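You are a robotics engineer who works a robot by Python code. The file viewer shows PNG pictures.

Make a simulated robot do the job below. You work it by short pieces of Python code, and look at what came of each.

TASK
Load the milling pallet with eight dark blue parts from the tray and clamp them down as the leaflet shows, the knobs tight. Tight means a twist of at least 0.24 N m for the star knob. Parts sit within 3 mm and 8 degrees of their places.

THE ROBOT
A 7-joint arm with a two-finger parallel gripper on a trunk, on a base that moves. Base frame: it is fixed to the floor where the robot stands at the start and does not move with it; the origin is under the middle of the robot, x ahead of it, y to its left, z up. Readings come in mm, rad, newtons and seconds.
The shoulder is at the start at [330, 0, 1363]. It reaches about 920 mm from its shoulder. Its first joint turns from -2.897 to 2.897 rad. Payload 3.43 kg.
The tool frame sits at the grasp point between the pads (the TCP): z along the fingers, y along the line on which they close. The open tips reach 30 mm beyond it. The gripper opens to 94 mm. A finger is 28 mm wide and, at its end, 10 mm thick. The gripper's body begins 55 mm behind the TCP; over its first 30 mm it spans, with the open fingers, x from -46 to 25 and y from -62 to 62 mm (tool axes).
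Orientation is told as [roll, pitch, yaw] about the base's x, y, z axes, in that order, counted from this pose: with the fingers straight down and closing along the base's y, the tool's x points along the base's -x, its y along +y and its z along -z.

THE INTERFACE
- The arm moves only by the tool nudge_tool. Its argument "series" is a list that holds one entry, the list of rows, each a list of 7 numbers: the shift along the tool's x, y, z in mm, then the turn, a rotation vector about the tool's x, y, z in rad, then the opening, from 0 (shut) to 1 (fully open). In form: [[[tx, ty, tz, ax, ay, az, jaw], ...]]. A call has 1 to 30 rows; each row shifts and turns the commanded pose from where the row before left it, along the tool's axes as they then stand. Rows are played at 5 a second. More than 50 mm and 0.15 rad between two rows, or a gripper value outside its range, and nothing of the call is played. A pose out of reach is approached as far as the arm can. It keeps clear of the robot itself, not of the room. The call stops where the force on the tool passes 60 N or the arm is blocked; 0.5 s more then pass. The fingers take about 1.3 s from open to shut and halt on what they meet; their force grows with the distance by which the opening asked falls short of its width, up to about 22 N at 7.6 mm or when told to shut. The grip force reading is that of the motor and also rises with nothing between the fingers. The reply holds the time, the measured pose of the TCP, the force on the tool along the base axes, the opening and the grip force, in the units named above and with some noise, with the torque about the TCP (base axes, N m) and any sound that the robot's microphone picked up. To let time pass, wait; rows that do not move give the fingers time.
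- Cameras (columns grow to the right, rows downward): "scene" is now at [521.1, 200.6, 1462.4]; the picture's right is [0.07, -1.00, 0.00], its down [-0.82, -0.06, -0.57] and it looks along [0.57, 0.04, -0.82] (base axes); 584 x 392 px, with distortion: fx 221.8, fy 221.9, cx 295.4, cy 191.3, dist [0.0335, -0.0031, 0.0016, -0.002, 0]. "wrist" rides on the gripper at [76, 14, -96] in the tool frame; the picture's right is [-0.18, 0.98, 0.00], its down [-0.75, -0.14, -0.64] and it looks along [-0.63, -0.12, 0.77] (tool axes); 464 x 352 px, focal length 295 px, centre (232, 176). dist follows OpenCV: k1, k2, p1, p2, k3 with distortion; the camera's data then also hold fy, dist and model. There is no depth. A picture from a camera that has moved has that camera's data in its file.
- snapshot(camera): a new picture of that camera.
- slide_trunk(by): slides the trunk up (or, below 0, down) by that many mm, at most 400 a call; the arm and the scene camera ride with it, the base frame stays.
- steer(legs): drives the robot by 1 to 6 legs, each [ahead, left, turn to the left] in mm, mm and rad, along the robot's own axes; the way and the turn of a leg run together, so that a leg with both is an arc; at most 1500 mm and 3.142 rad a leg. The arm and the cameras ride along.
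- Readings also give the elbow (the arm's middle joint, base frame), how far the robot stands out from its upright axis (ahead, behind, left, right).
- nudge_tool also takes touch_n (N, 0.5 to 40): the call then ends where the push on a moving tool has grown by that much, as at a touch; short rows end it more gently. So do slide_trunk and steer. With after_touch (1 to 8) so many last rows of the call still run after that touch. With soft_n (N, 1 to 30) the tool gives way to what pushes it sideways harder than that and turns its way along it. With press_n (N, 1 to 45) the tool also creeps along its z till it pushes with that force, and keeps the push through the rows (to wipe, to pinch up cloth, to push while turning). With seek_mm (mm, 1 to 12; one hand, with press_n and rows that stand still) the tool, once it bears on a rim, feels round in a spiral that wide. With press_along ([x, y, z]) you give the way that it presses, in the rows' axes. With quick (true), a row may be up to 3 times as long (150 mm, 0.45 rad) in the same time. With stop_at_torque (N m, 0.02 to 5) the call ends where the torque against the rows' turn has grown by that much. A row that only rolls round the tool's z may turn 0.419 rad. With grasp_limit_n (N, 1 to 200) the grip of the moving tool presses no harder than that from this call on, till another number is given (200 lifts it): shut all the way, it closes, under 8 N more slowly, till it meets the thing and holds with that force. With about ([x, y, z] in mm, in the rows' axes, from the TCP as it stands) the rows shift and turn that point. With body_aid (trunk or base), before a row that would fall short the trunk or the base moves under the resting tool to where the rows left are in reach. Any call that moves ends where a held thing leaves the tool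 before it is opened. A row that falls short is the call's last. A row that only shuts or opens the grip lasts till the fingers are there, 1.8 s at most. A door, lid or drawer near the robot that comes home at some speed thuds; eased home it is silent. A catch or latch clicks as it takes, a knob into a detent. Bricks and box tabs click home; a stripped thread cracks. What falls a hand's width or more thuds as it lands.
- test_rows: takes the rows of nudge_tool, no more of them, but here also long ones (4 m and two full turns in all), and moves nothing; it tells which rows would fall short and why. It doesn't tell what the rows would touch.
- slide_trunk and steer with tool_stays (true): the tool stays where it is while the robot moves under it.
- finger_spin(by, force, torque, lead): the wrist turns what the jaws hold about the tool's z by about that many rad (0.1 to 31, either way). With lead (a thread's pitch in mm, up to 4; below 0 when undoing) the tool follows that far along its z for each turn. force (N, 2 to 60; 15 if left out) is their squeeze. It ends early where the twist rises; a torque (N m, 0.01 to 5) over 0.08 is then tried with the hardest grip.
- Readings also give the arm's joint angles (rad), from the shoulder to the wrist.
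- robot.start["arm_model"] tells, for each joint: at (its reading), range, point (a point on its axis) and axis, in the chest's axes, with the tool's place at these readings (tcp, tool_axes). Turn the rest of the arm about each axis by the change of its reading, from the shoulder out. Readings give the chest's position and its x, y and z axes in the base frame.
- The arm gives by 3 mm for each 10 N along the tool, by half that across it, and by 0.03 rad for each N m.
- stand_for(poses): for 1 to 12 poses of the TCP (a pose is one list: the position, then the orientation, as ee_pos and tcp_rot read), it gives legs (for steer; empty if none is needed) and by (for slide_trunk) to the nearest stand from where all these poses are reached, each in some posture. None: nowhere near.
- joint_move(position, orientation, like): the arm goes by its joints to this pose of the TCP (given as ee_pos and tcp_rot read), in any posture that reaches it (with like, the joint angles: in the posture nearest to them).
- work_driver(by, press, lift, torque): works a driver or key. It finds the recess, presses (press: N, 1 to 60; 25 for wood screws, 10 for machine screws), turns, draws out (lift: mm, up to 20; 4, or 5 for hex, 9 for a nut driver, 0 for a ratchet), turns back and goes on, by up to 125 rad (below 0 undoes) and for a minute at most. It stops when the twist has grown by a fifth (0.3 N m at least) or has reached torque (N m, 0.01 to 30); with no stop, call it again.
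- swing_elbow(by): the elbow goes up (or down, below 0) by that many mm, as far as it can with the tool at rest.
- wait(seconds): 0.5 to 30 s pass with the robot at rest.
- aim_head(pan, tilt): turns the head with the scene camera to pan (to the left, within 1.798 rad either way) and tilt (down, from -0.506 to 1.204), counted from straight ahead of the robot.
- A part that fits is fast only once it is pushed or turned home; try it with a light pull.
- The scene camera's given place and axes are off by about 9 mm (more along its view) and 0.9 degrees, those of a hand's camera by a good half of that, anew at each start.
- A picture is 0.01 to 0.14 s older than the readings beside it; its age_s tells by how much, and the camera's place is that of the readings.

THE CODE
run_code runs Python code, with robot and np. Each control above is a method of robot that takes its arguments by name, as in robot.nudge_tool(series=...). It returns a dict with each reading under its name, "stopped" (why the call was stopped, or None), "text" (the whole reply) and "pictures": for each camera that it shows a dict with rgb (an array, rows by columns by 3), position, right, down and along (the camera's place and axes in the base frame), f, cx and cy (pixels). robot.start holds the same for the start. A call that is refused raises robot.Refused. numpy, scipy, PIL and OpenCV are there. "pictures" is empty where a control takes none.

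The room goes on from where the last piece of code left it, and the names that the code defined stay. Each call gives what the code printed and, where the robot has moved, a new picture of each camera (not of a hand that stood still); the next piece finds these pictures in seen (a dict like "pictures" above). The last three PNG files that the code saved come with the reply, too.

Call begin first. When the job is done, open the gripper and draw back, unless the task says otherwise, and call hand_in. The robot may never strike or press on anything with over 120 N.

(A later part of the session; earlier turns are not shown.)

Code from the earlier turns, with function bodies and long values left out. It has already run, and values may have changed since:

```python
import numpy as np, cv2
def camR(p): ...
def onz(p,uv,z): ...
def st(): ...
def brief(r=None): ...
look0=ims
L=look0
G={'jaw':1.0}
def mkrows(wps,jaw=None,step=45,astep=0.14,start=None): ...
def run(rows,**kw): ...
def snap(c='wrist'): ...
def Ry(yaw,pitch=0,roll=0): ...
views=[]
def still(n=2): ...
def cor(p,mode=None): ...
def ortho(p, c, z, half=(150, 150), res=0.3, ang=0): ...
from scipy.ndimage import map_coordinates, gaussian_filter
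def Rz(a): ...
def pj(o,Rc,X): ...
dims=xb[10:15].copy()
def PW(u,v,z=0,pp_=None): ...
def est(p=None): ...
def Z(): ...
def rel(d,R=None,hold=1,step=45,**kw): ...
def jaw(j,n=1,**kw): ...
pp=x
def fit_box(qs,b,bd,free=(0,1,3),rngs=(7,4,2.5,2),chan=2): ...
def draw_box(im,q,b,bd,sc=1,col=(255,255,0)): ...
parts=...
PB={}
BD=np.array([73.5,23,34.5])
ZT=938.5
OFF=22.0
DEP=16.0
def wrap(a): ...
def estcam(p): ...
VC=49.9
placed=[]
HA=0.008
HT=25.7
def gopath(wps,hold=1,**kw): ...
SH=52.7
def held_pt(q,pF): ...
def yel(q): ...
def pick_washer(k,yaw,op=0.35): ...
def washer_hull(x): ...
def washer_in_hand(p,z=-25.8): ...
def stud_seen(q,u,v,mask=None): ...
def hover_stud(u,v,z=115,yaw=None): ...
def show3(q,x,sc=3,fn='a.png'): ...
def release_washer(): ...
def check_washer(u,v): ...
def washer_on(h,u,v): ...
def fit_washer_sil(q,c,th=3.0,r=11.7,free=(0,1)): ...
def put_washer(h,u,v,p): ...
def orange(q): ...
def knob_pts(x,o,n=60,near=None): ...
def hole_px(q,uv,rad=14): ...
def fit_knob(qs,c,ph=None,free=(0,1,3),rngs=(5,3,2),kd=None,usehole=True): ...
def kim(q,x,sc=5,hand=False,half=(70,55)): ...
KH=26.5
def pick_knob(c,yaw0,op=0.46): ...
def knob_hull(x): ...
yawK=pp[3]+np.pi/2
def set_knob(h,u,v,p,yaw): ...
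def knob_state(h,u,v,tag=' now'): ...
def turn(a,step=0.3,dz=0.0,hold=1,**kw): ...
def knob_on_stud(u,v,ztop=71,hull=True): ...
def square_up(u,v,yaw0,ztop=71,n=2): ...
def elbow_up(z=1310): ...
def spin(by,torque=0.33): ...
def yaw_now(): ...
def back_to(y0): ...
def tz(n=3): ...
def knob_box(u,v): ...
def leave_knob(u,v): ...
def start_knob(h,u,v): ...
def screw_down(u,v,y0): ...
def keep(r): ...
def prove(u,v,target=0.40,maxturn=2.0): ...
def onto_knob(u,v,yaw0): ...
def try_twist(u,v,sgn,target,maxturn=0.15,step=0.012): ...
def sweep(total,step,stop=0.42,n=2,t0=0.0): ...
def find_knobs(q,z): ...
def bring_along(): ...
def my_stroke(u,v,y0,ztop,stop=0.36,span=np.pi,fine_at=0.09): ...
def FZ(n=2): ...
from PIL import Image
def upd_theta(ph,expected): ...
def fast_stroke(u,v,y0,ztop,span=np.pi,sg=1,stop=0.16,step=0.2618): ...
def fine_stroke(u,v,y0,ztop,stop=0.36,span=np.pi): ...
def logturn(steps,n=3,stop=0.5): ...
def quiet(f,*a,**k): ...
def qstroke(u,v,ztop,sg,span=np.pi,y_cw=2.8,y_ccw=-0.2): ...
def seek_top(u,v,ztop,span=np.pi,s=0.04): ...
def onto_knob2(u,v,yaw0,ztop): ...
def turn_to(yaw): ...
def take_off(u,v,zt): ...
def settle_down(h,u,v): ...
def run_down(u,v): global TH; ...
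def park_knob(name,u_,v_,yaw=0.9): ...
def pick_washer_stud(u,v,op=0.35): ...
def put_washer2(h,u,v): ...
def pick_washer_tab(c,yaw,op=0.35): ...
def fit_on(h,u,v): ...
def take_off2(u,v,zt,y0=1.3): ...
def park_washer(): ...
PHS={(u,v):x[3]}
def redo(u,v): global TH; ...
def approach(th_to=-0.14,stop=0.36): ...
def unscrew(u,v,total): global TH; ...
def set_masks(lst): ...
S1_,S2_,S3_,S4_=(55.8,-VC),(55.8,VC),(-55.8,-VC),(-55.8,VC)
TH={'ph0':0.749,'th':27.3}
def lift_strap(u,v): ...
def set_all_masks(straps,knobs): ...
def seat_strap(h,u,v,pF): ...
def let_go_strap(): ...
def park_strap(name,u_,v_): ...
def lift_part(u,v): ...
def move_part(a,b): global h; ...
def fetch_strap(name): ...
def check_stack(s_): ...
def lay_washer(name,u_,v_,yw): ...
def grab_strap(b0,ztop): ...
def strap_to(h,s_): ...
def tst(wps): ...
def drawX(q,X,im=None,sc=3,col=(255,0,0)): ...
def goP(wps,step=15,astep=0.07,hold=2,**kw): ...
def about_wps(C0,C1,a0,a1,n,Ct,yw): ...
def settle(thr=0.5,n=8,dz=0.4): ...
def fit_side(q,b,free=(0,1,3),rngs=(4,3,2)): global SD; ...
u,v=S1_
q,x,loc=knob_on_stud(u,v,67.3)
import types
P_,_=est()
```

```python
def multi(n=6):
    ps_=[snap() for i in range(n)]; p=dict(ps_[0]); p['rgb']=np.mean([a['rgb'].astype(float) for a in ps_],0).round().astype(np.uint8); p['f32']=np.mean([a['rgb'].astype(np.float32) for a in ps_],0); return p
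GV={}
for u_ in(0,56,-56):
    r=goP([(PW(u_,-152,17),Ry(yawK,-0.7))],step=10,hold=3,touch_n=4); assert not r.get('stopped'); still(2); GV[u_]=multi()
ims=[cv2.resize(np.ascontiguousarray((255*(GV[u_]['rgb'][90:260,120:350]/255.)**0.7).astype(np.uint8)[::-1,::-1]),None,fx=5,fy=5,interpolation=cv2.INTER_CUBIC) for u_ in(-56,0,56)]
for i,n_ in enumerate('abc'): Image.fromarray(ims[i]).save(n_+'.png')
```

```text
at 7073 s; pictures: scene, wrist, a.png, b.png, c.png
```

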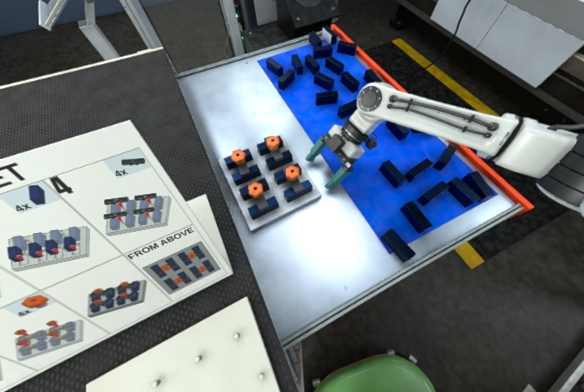

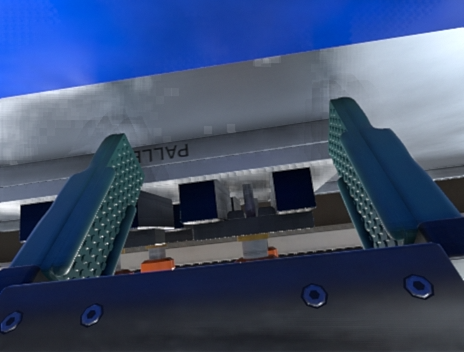

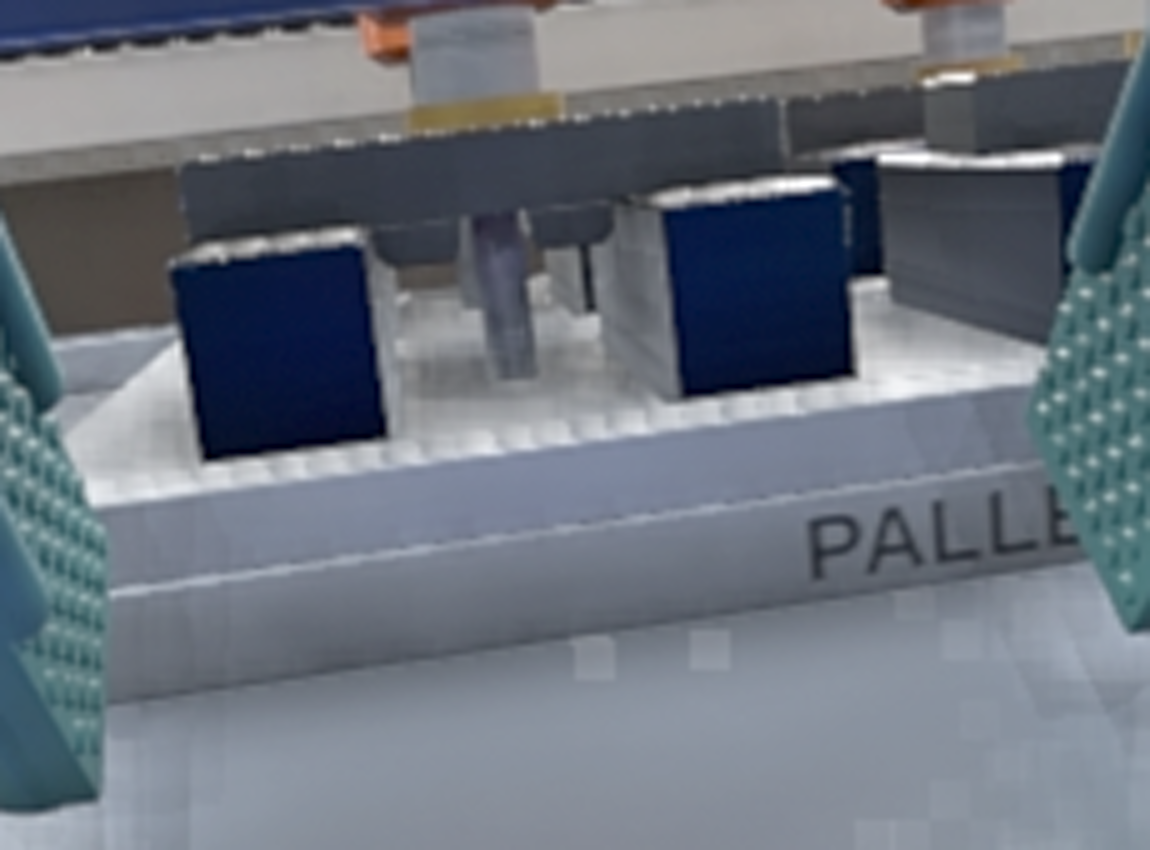

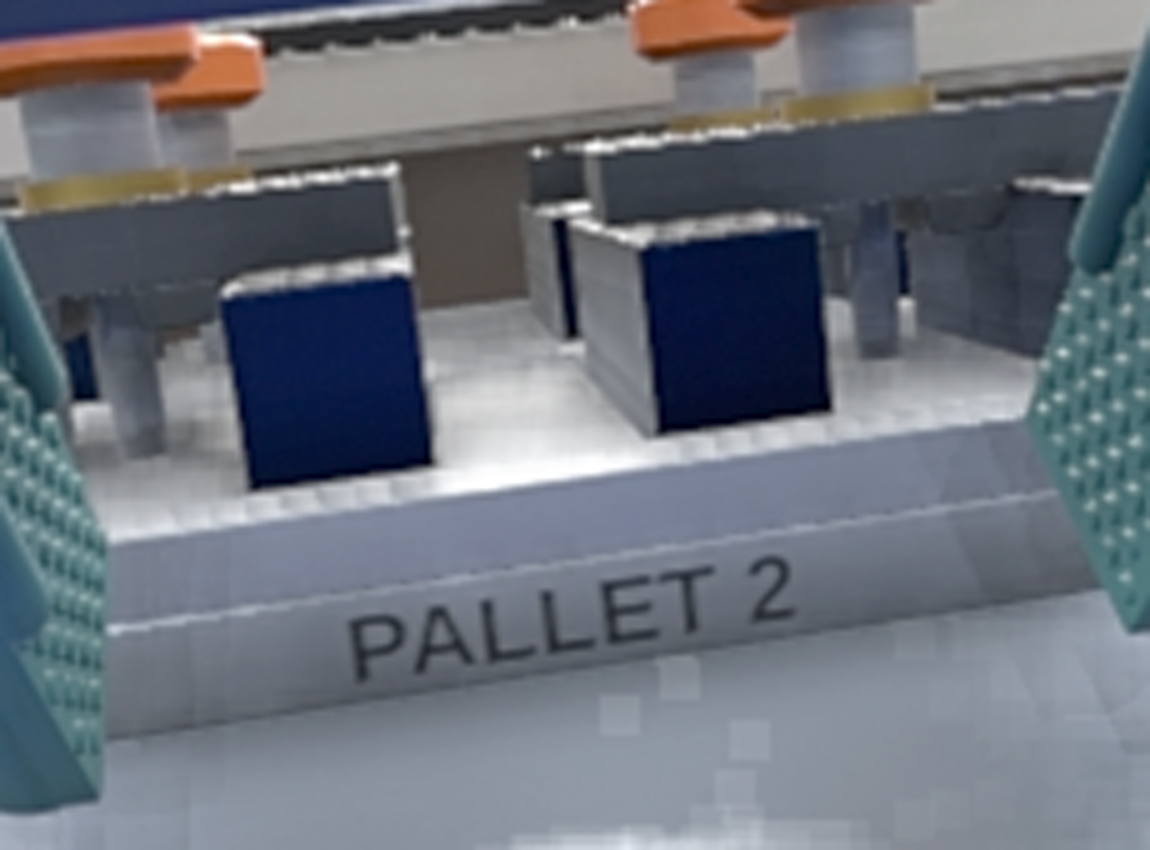

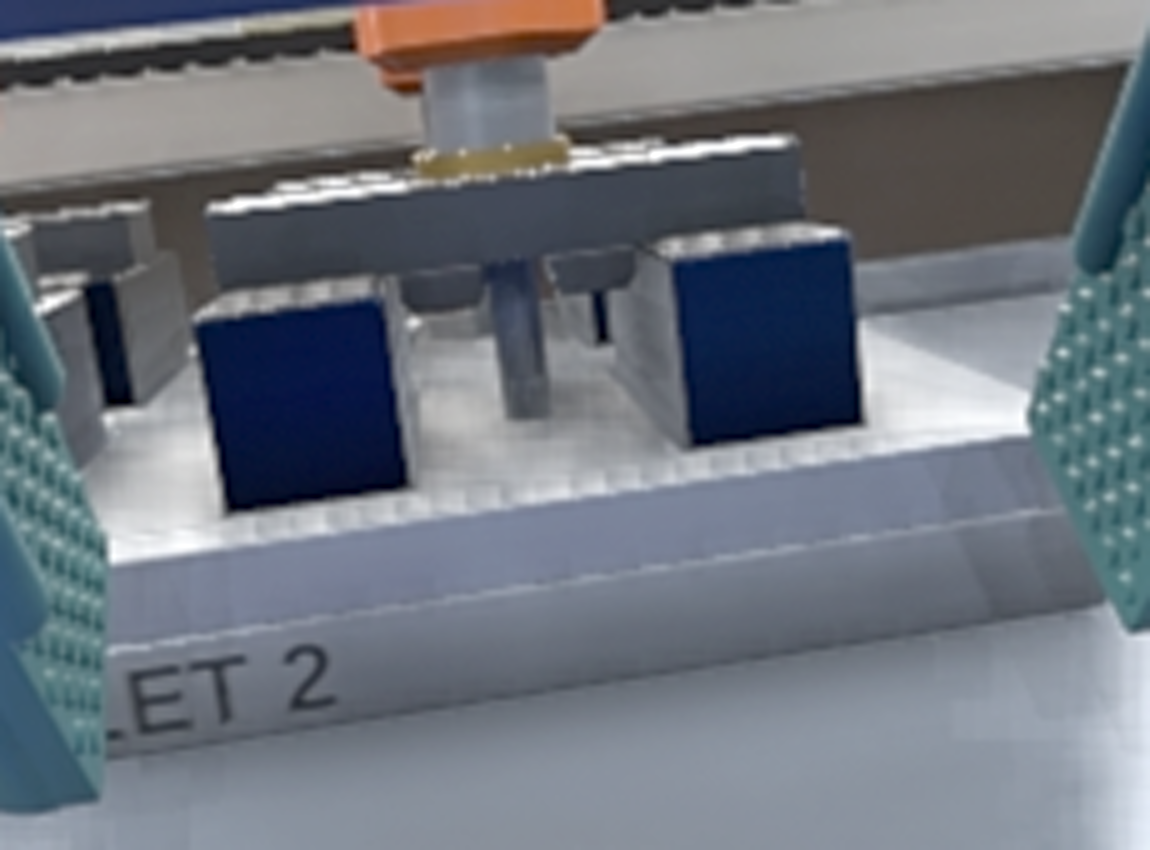

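```python
def plane_img(q,img,vp,us,zs):
    X=np.array([[PW(u_,vp,z_) for u_ in (us[0],us[-1])] for z_ in (zs[0],zs[-1])])
    a=((us-us[0])/(us[-1]-us[0]))[None,:,None]; b_=((zs-zs[0])/(zs[-1]-zs[0]))[:,None,None]
    XX=X[0,0]+(X[0,1]-X[0,0])*a+(X[1,0]-X[0,0])*b_
    U=pj(q['position'],camR(q),XX.reshape(-1,3)).reshape(len(zs),len(us),2)
    return map_coordinates(img,[U[...,1],U[...,0]],order=3)
def edge1(prof,xs,sign):
    g=np.gradient(gaussian_filter(prof,2))*sign; i=np.argmax(g); w=np.clip(g-0.4*g[i],0,None)
    lo=i
    while lo>0 and w[lo-1]>0: lo-=1
    hi=i
    while hi<len(g)-1 and w[hi+1]>0: hi+=1
    return (w[lo:hi+1]*xs[lo:hi+1]).sum()/w[lo:hi+1].sum()
def measure(p,ucs,VO):
    q=estcam(p); R_=p['f32'][...,0]; out=[]
    us=np.linspace(min(ucs)-10,max(ucs)+10,200); zs=np.arange(-4,4,0.1)
    I=plane_img(q,R_,-VO,us,zs); zl=np.array([edge1(I[:,i:i+20].mean(1),zs,1) for i in range(0,200,20)]); ul=us.reshape(10,20).mean(1); pl=np.polyfit(ul,zl,1)
    for uc in ucs:
        us=np.linspace(uc-7,uc+7,60)
        zs=np.arange(21,29.5,0.1); zt_=edge1(plane_img(q,R_,-86.65,us,zs).mean(1),zs,1)
        zs=np.arange(-4,4,0.1); zb=edge1(plane_img(q,R_,-86.65,us,zs).mean(1),zs,-1)
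        zs=np.linspace(4,20,60); us=np.arange(uc-16,uc-7,0.1); ul_=edge1(plane_img(q,R_,-86.65,us,zs).mean(0),us,-1); us=np.arange(uc+7,uc+16,0.1); ur=edge1(plane_img(q,R_,-86.65,us,zs).mean(0),us,1)
        col=[plane_img(q,p['f32'][...,c_],-86.65,np.linspace(uc-6,uc+6,10),np.linspace(12,22,10)).mean().round(0) for c_ in range(3)]
        z0=np.polyval(pl,uc); print('  u %6.1f top %.2f bottom %.2f  h %.2f  width %.2f centre %.2f'%(uc,zt_-z0,zb-z0,zt_-zb,ur-ul_,(ur+ul_)/2),col); out.append((uc,zt_-z0,zb-z0))
    print('  rim',pl.round(4),np.std(zl-np.polyval(pl,ul)).round(3)); return out
for u_,ucs in((-56,(-85.8,-25.9)),(0,(-25.9,25.9)),(56,(25.9,85.8))): print(u_); measure(GV[u_],ucs,102.5)
```

```text
-56
  u  -85.8 top 25.11 bottom 0.32  h 24.79  width 23.24 centre -87.33 [np.float32(2.0), np.float32(8.0), np.float32(34.0)]
  u  -25.9 top 25.10 bottom 0.30  h 24.80  width 23.36 centre -26.87 [np.float32(1.0), np.float32(10.0), np.float32(36.0)]
  rim [0.001 1.188] 0.046
0
  u  -25.9 top 25.07 bottom 0.15  h 24.91  width 23.48 centre -26.32 [np.float32(3.0), np.float32(10.0), np.float32(42.0)]
  u   25.9 top 25.07 bottom 0.19  h 24.88  width 23.39 centre 25.59 [np.float32(1.0), np.float32(6.0), np.float32(28.0)]
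  rim [0.    0.354] 0.049
56
  u   25.9 top 25.32 bottom 0.20  h 25.12  width 23.45 centre 24.67 [np.float32(1.0), np.float32(7.0), np.float32(37.0)]
  u   85.8 top 25.45 bottom 0.25  h 25.20  width 23.72 centre 84.87 [np.float32(3.0), np.float32(13.0), np.float32(40.0)]
  rim [-0.     1.127] 0.03
at 7073 s; pictures: none, as the robot has not moved
```

```python
KV={}
for k_,(u_,z_) in enumerate(((-6,42),(0,44),(-10,40))):
    r=goP([(PW(u_,-150,z_),Ry(yawK,-0.72))],step=10,hold=3,touch_n=4); assert not r.get('stopped'); still(2); KV[k_]=multi()
    print((estcam(KV[k_])['position']-PW(0,0,0))@Rz(pp[3]))
q=estcam(KV[0]); us=np.arange(-85,85,0.1); zs=np.arange(75,-5,-0.1)
im=np.stack([plane_img(q,KV[0]['f32'][...,c_],-49.9,us,zs) for c_ in range(3)],-1); im=(255*np.clip(im/255,0,1)**0.7).astype(np.uint8)
Image.fromarray(im).save('a.png')
```

```text
[ -21.507 -270.042   63.776]
[ -16.189 -270.432   64.163]
[ -25.172 -269.641   59.573]
at 7080 s; pictures: scene, wrist, a.png
```

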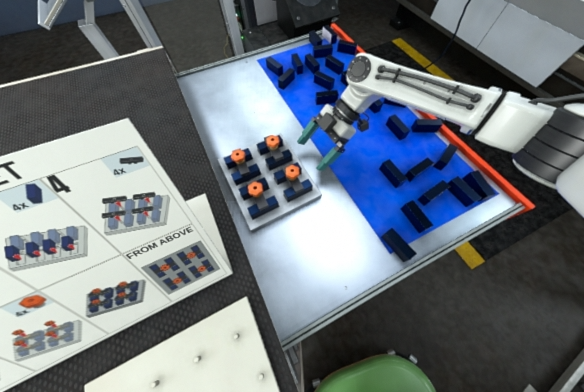

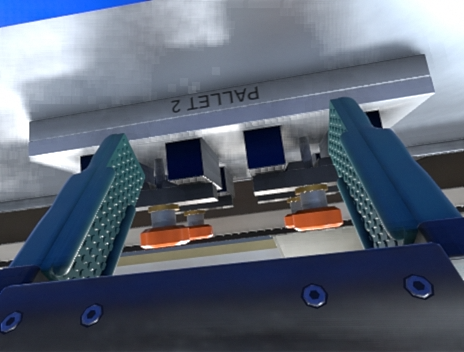

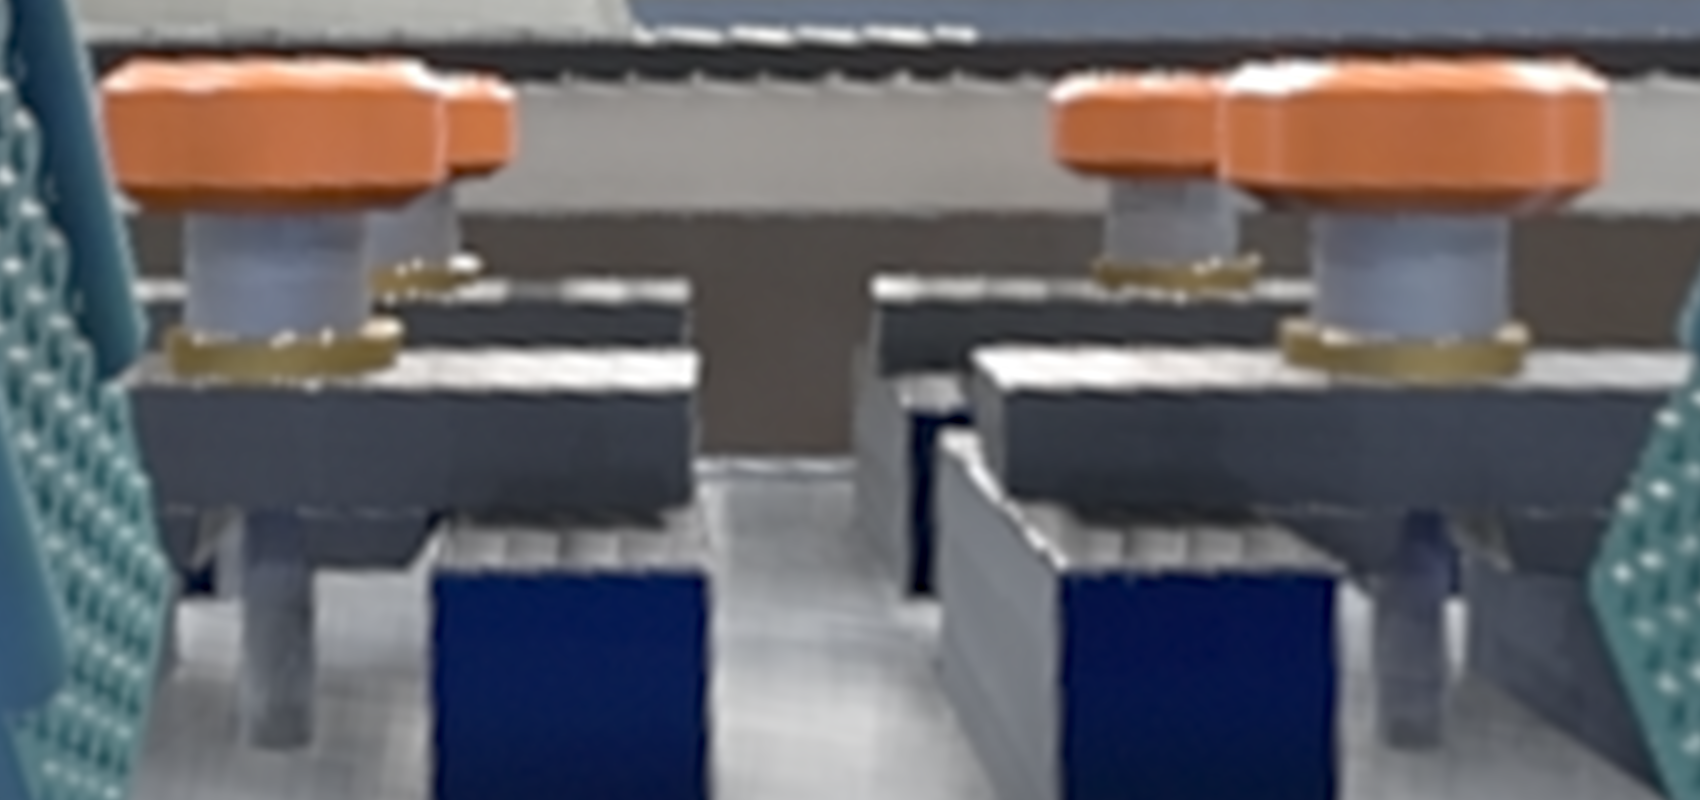

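```python
def rim(q,img):
    us=np.linspace(-45,45,200); zs=np.arange(-4,4,0.1)
    I=plane_img(q,img,-102.5,us,zs); zl=np.array([edge1(I[:,i:i+20].mean(1),zs,1) for i in range(0,200,20)]); ul=us.reshape(10,20).mean(1); return np.polyfit(ul,zl,1)
def stack_heights(p,ucs=(-55.8,55.8)):
    q=estcam(p); F=p['f32']; pl=rim(q,F[...,0]); out=[]
    for uc in ucs:
        us=np.linspace(uc-5,uc+5,50); z0=np.polyval(pl,uc); pr=lambda img,vp,zs:plane_img(q,img,vp,us,zs).mean(1)
        zs=np.arange(65,72,0.1); top=edge1(pr(F[...,0],-49.9-12,zs),zs,-1)
        zs=np.arange(50,57,0.1); und=edge1(pr(F[...,0]-F[...,2],-49.9-13,zs),zs,1)
        zs=np.arange(54.5,58.5,0.1); ch=edge1(pr(F[...,1],-49.9-16,zs),zs,1)
        zs=np.arange(39,45,0.1); wt=edge1(pr(F[...,0]-F[...,2],-49.9-11,zs),zs,-1)
        zs=np.arange(35,40.5,0.1); wb=edge1(pr(F[...,0]-F[...,2],-49.9-11.9,zs),zs,1)
        us=np.linspace(uc-np.sign(uc)*20,uc-np.sign(uc)*38,50); zs=np.arange(34,41,0.1); stp=edge1(pr(F[...,0],-49.9-11.85,zs),zs,1)
        out.append(np.array([top,ch,und,wt,wb,stp])-z0)
    return np.array(out),pl
A_=[]
for k_ in KV:
    o,pl=stack_heights(KV[k_]); print(pl.round(4)); print(o.round(2)); A_.append(o[1]-o[0])
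print('X minus N: top, chamfer, underside, washer top, washer bottom, strap top',np.mean(A_,0).round(2),np.std(A_,0).round(2))
```

```text
[-0.003  0.35 ]
[[68.14 56.4  54.45 41.77 37.72 37.27]
 [68.43 56.71 55.02 41.93 38.05 37.78]]
[-0.002  0.231]
[[68.16 56.45 54.6  41.81 37.76 37.32]
 [68.38 56.66 54.81 41.89 38.   37.69]]
[-0.002 -0.242]
[[67.81 56.38 55.05 41.63 37.66 37.23]
 [68.18 56.65 55.2  41.86 37.91 37.63]]
X minus N: top, chamfer, underside, washer top, washer bottom, strap top [0.3  0.26 0.31 0.15 0.27 0.43] [0.06 0.05 0.18 0.06 0.04 0.06]
at 7080 s; pictures: none, as the robot has not moved
```

```python
goP([(PW(0,-160,100),Ry(yawK,-0.7)),(PW(0,-165,136),Ry(yawK,0))],step=15,astep=0.08); G['jaw']=0.5; elbow_up()
def logt(steps,n=3,stop=0.5,lead=0.2):
    log=[]
    for s in steps:
        run([[0,0,s*lead,0,0,s,0.0],Z()]); TH['th']+=s; rs=[still(1) for i in range(n)]
        t=np.mean([r_['ft_torque'][2] for r_ in rs]); F=np.mean([r_['wrist_force'] for r_ in rs],0); log.append((TH['th'],t,np.hypot(*F[:2]),F[2]))
        if t*np.sign(s)>=stop or st()['width']>32.3: break
    log=np.array(log); print('  '+' '.join('%.2f:%.2f(%d)'%(a_,t_,round(f_)) for a_,t_,s_,f_ in log)); print('  side',log[:,2].mean().round(1),'w',st()['width']); return log
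u,v=S1_; th_=27.03
q,x,loc=onto_knob2(u,v,0.0,67.3); TH={'ph0':x[3]+th_,'th':th_}; print(x[3],PHS[u,v],yaw_now())
jaw(0.0); still(2); print(FZ(3))
lg=logt([-0.01]*6+[-0.05]*3+[-0.2]*14,n=3,stop=0.5); print(TH,yaw_now())
```

```text
knob top [-0.11  -0.244 67.216] bottom 40.72 phase 0.95 63 0.2 | tool [  0.367   1.519 103.954] yaw 0.006 25 0.16
knob top [-0.177 -0.321 67.068] bottom 40.57 phase 0.942 62 0.57 | tool [ 0.956 -1.041 84.265] yaw -0.098 25 0.27
knob top [-0.113 -0.194 67.166] bottom 40.67 phase 0.957 63 0.53 | tool [ 0.149  0.809 83.58 ] yaw -0.107 23 0.17
knob top [-0.153 -0.282 67.204] bottom 40.7 phase 0.966 63 0.55 | tool [ 0.012 -0.234 83.056] yaw -0.09 23 0.19
0.9659521243788713 0.9479875856058216 -0.09099999999999998
(array([-0.9, -0.8,  0.9]), array([-0.02, -0.06, -0.06]), array([1326. ,   58.8, 1009. ]))
  27.02:-0.06(1) 27.01:-0.07(1) 27.00:-0.08(1) 26.99:-0.13(1) 26.98:-0.06(2) 26.97:-0.06(2) 26.92:-0.14(2) 26.87:-0.08(2) 26.82:-0.10(2) 26.62:-0.11(1) 26.42:-0.08(1) 26.22:-0.07(1) 26.02:-0.09(1) 25.82:-0.06(1) 25.62:-0.07(1) 25.42:-0.07(1) 25.22:-0.08(1) 25.02:-0.03(1) 24.82:-0.03(1) 24.62:-0.05(1) 24.42:-0.03(1) 24.22:-0.00(2) 24.02:0.01(1)
  side 3.1 w 30.3
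{'ph0': np.float64(27.995952124378874), 'th': 24.02} 2.921
at 7129 s; pictures: scene, wrist
```

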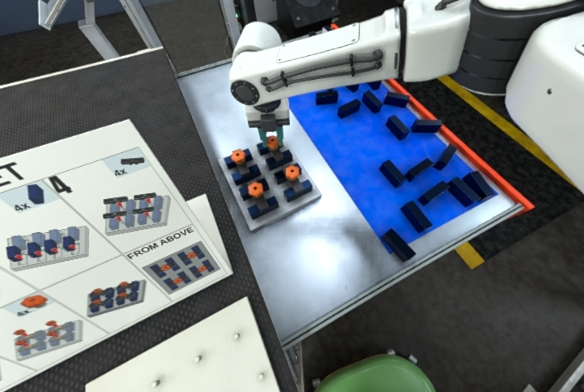

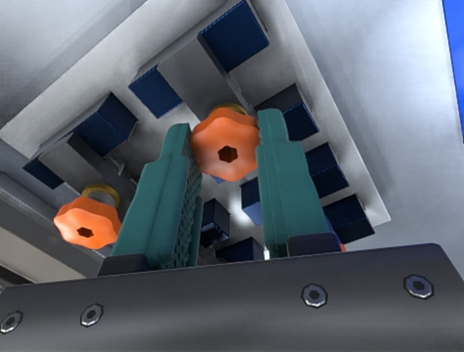

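```python
def press_to(F,n=14):
    for i in range(n):
        Fb,Tb,Pb=FZ(1); e=F-Fb[2]
        if abs(e)<2: break
        run([[0,0,float(np.clip(e*0.15,-1.2,1.2)),0,0,0,0.0],Z()])
    print('press',i,Fb,Pb,st()['width']); return Fb
Fb=press_to(20); q,x,loc=knob_on_stud(u,v,67.5)
lg=logt([0.15]*3+[0.06]*14,n=3,stop=0.42); print(TH,yaw_now()); q,x,loc=knob_on_stud(u,v,67.5)
```

```text
press 7 [-2.5 -1.6 18.7] [1323.5   58.1 1008.7] 30.3
knob top [-0.155 -0.212 67.963] bottom 41.46 phase 0.837 53 0.44 | tool [-0.083 -0.41  84.836] yaw 2.924 64 0.26
  24.17:0.06(18) 24.32:0.05(19) 24.47:0.04(18) 24.53:0.04(16) 24.59:0.05(17) 24.65:0.06(16) 24.71:0.06(16) 24.77:0.06(16) 24.83:0.05(15) 24.89:0.07(15) 24.95:0.05(16) 25.01:0.09(16) 25.07:0.06(15) 25.13:0.08(16) 25.19:0.06(16) 25.25:0.06(16) 25.31:0.07(16)
  side 3.3 w 30.5
{'ph0': np.float64(27.995952124378874), 'th': 25.309999999999977} 1.6349999999999998
knob top [-0.095  0.034 67.619] bottom 41.12 phase 0.6 43 0.13 | tool [-0.2  -0.42 84.08] yaw 1.637 37 0.31
at 7160 s; pictures: scene, wrist
```

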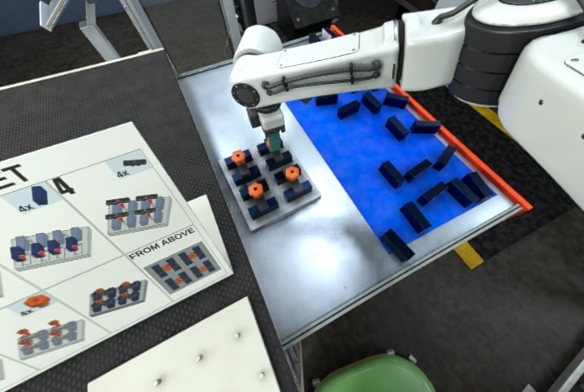

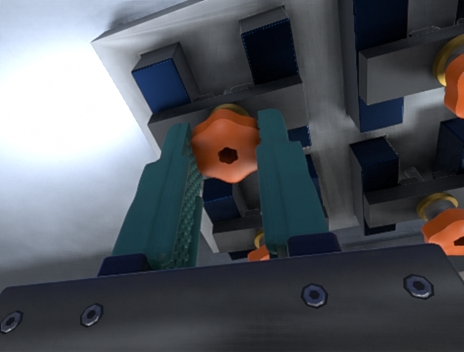

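```python
Fb=press_to(19)
lg=logt([0.1]*14+[0.03]*16,n=3,stop=0.3); print(TH,yaw_now()); q,x,loc=knob_on_stud(u,v,67.5)
```

```text
press 2 [-5.3 -1.  17.9] [1324.5   58.1 1009. ] 30.5
  25.41:0.10(18) 25.51:0.08(18) 25.61:0.08(18) 25.71:0.09(18) 25.81:0.09(16) 25.91:0.11(16) 26.01:0.11(17) 26.11:0.11(15) 26.21:0.11(18) 26.31:0.15(16) 26.41:0.16(16) 26.51:0.16(15) 26.61:0.16(14) 26.71:0.14(16) 26.74:0.16(16) 26.77:0.17(16) 26.80:0.17(15) 26.83:0.15(15) 26.86:0.24(16) 26.89:0.17(16) 26.92:0.22(16) 26.95:0.19(16) 26.98:0.17(16) 27.01:0.17(16) 27.04:0.17(16) 27.07:0.20(16) 27.10:0.67(15)
  side 2.7 w 30.9
{'ph0': np.float64(27.995952124378874), 'th': 27.100000000000012} -0.137
knob top [ 0.145  0.242 67.033] bottom 40.53 phase 0.946 42 0.38 | tool [-0.097  0.251 82.614] yaw -0.135 19 0.28
at 7202 s; pictures: scene, wrist
```

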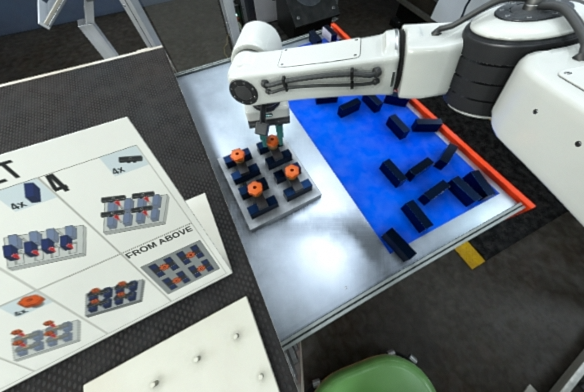

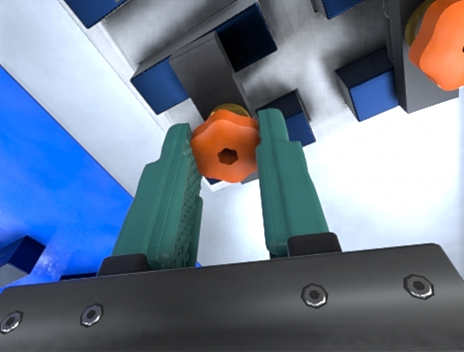

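```python
press_to(1); jaw(0.5); still(2); q,x,loc=knob_on_stud(u,v,67.3); PHS[u,v]=x[3]
rel([0,0,25],step=10,hold=0); rel([0,0,40],hold=1); elbow_up()
print(parts); print({k:np.round(v_,2) for k,v_ in PB.items()})
```

```text
press 6 [ 3.3 -0.5  2. ] [1324.7   58.4 1006.6] 31.0
knob top [-0.171 -0.27  67.208] bottom 40.71 phase 0.935 64 0.67 | tool [ 0.43  -0.574 80.499] yaw -0.159 19 0.37
{'A': (1243, -135, 77), 'B': (1350, -138, -68), 'C': (1275, -197, 6), 'D': (1137, -145, 9), 'E': (1164, -191, 4), 'F': (1164, -241, 11), 'G': (1267, -281, 37), 'H': (1365, -254, 37), 'I': (1311, -337, 8), 'J': (1153, -316, -73), 'K': (1427, -81, -5), 'M': (1434, -227, -76)}
{'A': array([1242.07, -135.57,  938.65,    1.34,   73.83,   22.41,   34.92]), 'B': array([1351.65, -138.48,  938.39,   -1.19,   73.66,   23.04,   33.46]), 'C': array([1274.99, -196.87,  938.19,    0.13,   73.  ,   23.07,   36.13]), 'D': array([1134.96, -144.39,  938.72,    0.17,   73.93,   23.32,   33.77]), 'E': array([1163.26, -189.94,  939.03,    0.09,   72.81,   23.43,   35.41]), 'F': array([1163.62, -239.48,  938.75,    0.19,   73.55,   22.73,   35.69]), 'G': array([1267.64, -281.32,  937.84,    0.64,   73.13,   23.54,   33.14]), 'H': array([1364.8 , -254.71,  937.79,    0.63,   72.84,   23.61,   32.28]), 'I': array([1311.63, -336.77,  937.  ,    0.14,   71.93,   23.37,   33.59]), 'J': array([1152.71, -314.37,  938.8 ,   -1.27,   74.31,   22.25,   35.22]), 'K': array([1427.29,  -79.17,  937.76,   -0.08,   73.48,   22.84,   33.68]), 'M': array([1433.67, -226.89,  938.8 ,   -1.33,   73.27,   22.84,   33.23]), 'E2': array([1165.58, -148.29,  938.5 ,    0.43,   73.5 ,   23.  ,   34.5 ])}
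at 7212 s; pictures: scene, wrist
```

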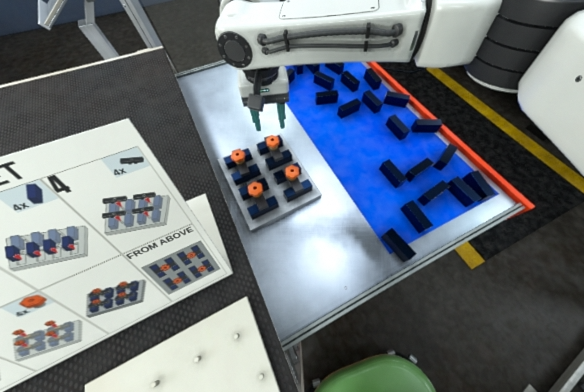

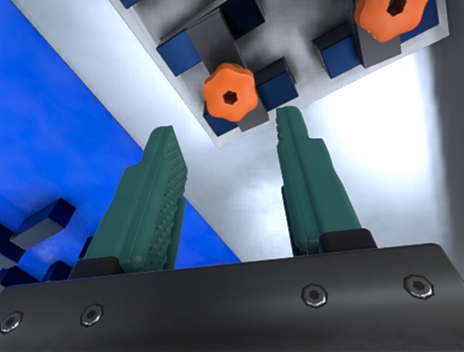

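```python
import os,time
print(sorted(os.listdir('.'))[:60])
print([ (p.get('cam'),p['rgb'].shape) for p in L],[ (p.get('cam'),p['rgb'].shape) for p in look0],[ (p.get('cam'),p['rgb'].shape) for p in views])
def sheet2(ps,cols,sc,fn):
    ims=[cv2.resize(cv2.resize(p['rgb'],(584,392)) if p['rgb'].shape[1]!=584 else p['rgb'],None,fx=sc,fy=sc,interpolation=cv2.INTER_CUBIC) for p in ps]
    while len(ims)%cols: ims.append(np.zeros_like(ims[0]))
    Image.fromarray(np.vstack([np.hstack(ims[i:i+cols]) for i in range(0,len(ims),cols)])).save(fn)
sheet2(L,2,1.5,'a.png'); sheet2(look0,2,1.2,'b.png')
```

```text
['.link', '.mark', '.new', '.shown', 'a.png', 'b.png', 'c.png', 'k4.png', 'now.json', 'pics', 'printed.txt']
[(None, (392, 584, 3)), (None, (392, 584, 3)), (None, (392, 584, 3)), (None, (392, 584, 3))] [(None, (392, 584, 3)), (None, (392, 584, 3)), (None, (392, 584, 3)), (None, (392, 584, 3))] [('wrist', (352, 464, 3)), ('wrist', (352, 464, 3)), ('wrist', (352, 464, 3)), ('wrist', (352, 464, 3)), ('wrist', (352, 464, 3)), ('wrist', (352, 464, 3)), ('wrist', (352, 464, 3))]
at 7212 s; pictures: a.png, b.png
```

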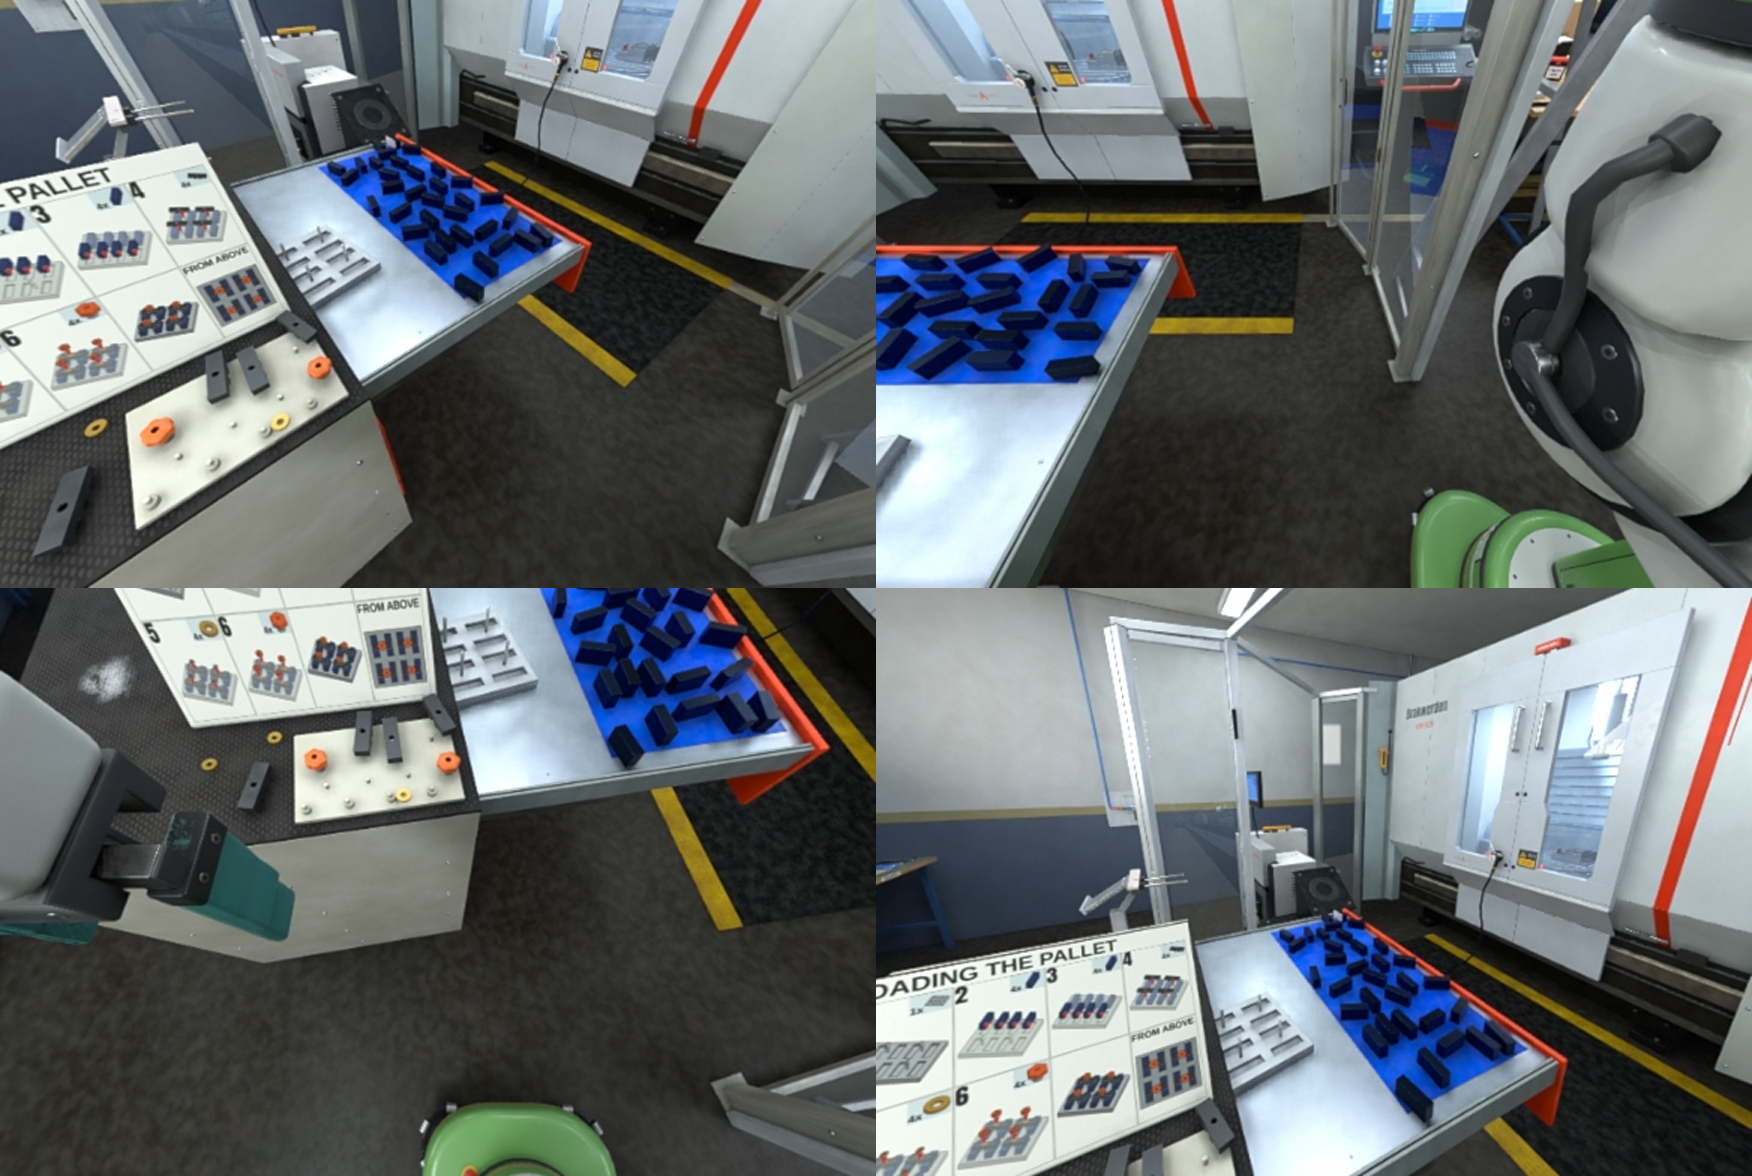

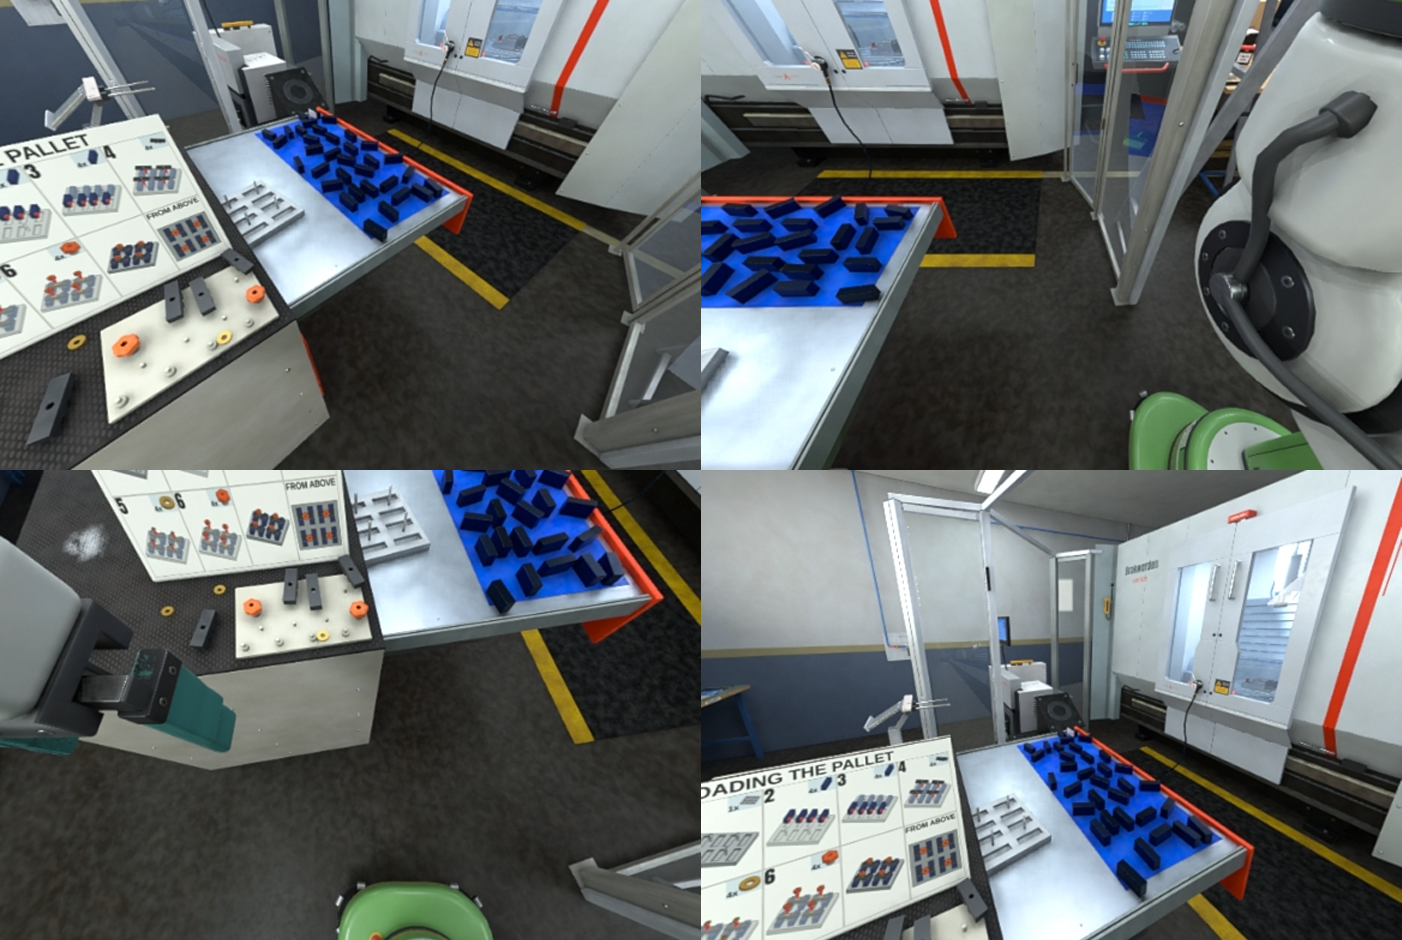

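```python
print(OFF,DEP,ZT,HA,BD)
P_,_=est(); G['jaw']=0.5
gopath([(np.r_[P_[:2],1075],yaw_now()),(PW(-40,0,170),pp[3])],hold=2); elbow_up()
ps=cor(snap('scene')); c0=np.array([1300,-280,0.]); im=ortho(ps,c0,938.5,half=(360,260),res=0.7,ang=0).copy(); im=(255*(im/255.)**0.6).astype(np.uint8)
for x_ in range(950,1660,50):
    y=int((360-(x_-1300))/0.7); cv2.putText(im,str(x_),(2,y),0,.4,(255,255,0),1); cv2.line(im,(36,y),(46,y),(255,255,0),1)
for y_ in range(-500,-20,50):
    x=int((260-(y_+280))/0.7); cv2.putText(im,str(y_),(x-16,20),0,.4,(255,255,0),1); cv2.line(im,(x,24),(x,34),(255,255,0),1)
Image.fromarray(im).save('a.png')
```

```text
22.0 16.0 938.5 0.008 [73.5 23.  34.5]
at 7214 s; pictures: scene, wrist, a.png
```

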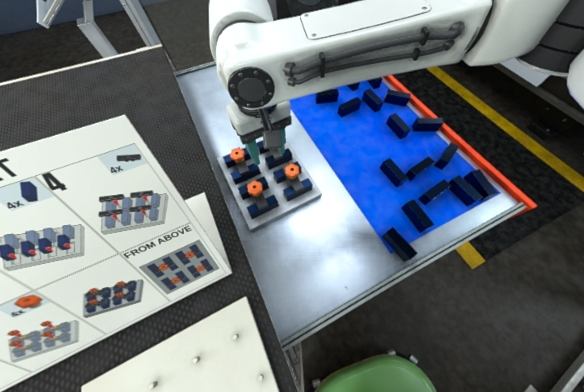

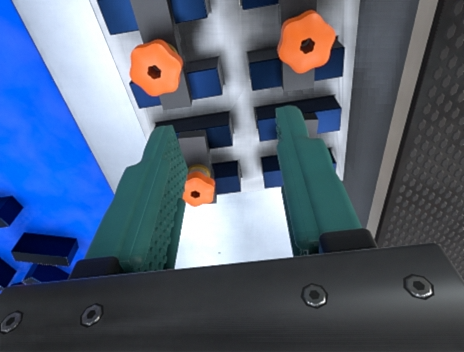

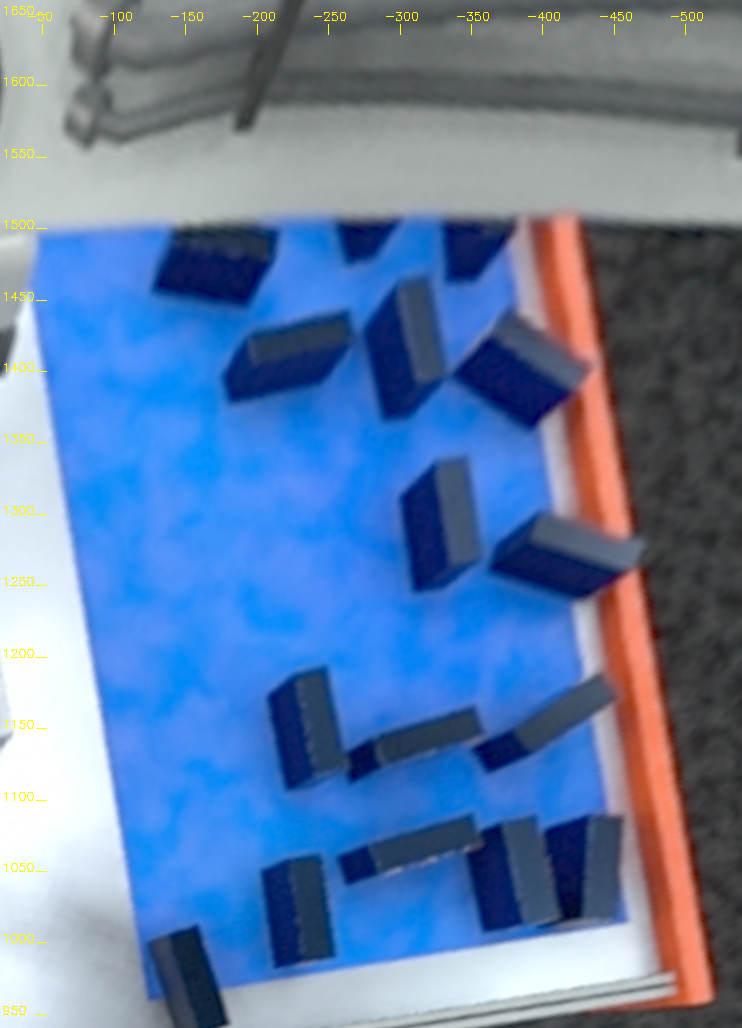

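```python
PB['N']=np.array([1036.,-238.,938.5,0.1,73.5,23,34.5])
def wread(n=10):
    return np.mean([still(1)['width'] for i in range(n)])
def gauge(k,mode):
    b=PB[k][:4].copy(); b[2]=ZT; yaw=b[3]+(np.pi/2 if mode=='L' else 0)
    while yaw<-0.3: yaw+=np.pi
    while yaw>2.85: yaw-=np.pi
    P,_=est(); G['jaw']=0.9
    gopath([((P[0],P[1],max(P[2],1015)),yaw_now()),((b[0],b[1],max(P[2],1015)),yaw),((b[0],b[1],ZT+52),yaw)],hold=2); elbow_up()
    q=estcam(snap()); x,n,m=fit_box([q],b,BD,rngs=(8,6,4,2.5,2)); b=x[:4]; assert n>18 and m<0.8,(n,m)
    PB[k][:4]=b; yaw2=yaw+wrap(4*(b[3]-yaw))/4-HA; op=0.88 if mode=='L' else 0.36; G['jaw']=op
    run(mkrows([(np.r_[b[:2],ZT+36],Ry(yaw2))],start=(q['P'],q['R']),step=10)+[Z()]*5)
    r=rel([0,0,-22],hold=0,step=5,touch_n=3); assert not r.get('stopped')
    jaw(0.0); still(4); w=wread(); F=FZ(2)[0]; jaw(op); still(2); rel([0,0,45],step=15,hold=0)
    print(k,mode,round(w,3),F,b,n,round(m,2),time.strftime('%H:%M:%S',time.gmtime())); return w
GA={}
for k in('F','N','I'):
    for mode in 'WL': GA[k,mode]=gauge(k,mode)
```

```text
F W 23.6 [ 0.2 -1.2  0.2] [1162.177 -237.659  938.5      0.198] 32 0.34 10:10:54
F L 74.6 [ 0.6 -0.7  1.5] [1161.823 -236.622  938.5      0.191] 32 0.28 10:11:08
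Traceback (most recent call last):
  File "code264", line 18, in <module>
    for mode in 'WL': GA[k,mode]=gauge(k,mode)
                                 ~~~~~^^^^^^^^
  File "code264", line 10, in gauge
    q=estcam(snap()); x,n,m=fit_box([q],b,BD,rngs=(8,6,4,2.5,2)); b=x[:4]; assert n>18 and m<0.8,(n,m)
                            ~~~~~~~^^^^^^^^^^^^^^^^^^^^^^^^^^^^^
  File "code44", line 42, in fit_box
    so=least_squares(f,x[free],loss='cauchy',f_scale=0.6,x_scale='jac'); x[free]=so.x
  File "code44", line 41, in f
    return np.concatenate([((pj(q['position'],camR(q),box_pts(z[:4],z[4:],E)[0])-U)*N).sum(1) for q,E,U,N in D])
           ~~~~~~~~~~~~~~^^^^^^^^^^^^^^^^^^^^^^^^^^^^^^^^^^^^^^^^^^^^^^^^^^^^^^^^^^^^^^^^^^^^^^^^^^^^^^^^^^^^^^^
ValueError: need at least one array to concatenate
at 7250 s; pictures: scene, wrist
```

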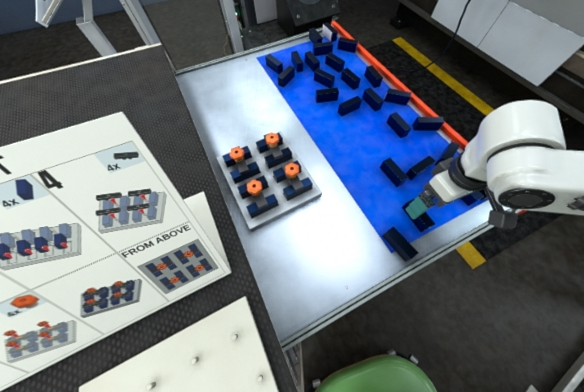

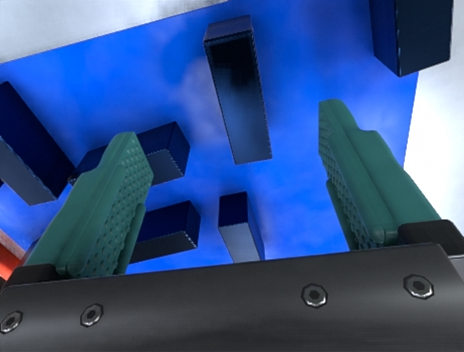

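```python
q=estcam(snap()); cs=onz(q,np.array([(204,42),(252,31),(271,158),(235,163)],float),ZT); c=cs.mean(0); d=(cs[2]+cs[3]-cs[0]-cs[1]); print(cs,c,np.arctan2(d[1],d[0]))
PB['N'][:2]=c[:2]; PB['N'][3]=np.arctan2(d[1],d[0])
x,n,m=fit_box([q],PB['N'][:4],BD,rngs=(4,2.5,2)); print(x,n,m)
im=cv2.resize(q['rgb'][:270],None,fx=2,fy=2,interpolation=cv2.INTER_CUBIC); draw_box(im,q,x[:4],BD,2); Image.fromarray(im).save('a.png')
```

```text
[[ 997.207 -247.034  938.5  ]
 [ 993.965 -224.41   938.5  ]
 [1066.602 -214.697  938.5  ]
 [1069.04  -236.956  938.5  ]] [1031.704 -230.774  938.5  ] 0.13614363564341975
[1031.491 -230.879  938.5      0.141   73.5     23.      34.5  ] 32 0.5148739952315653
at 7250 s; pictures: a.png
```

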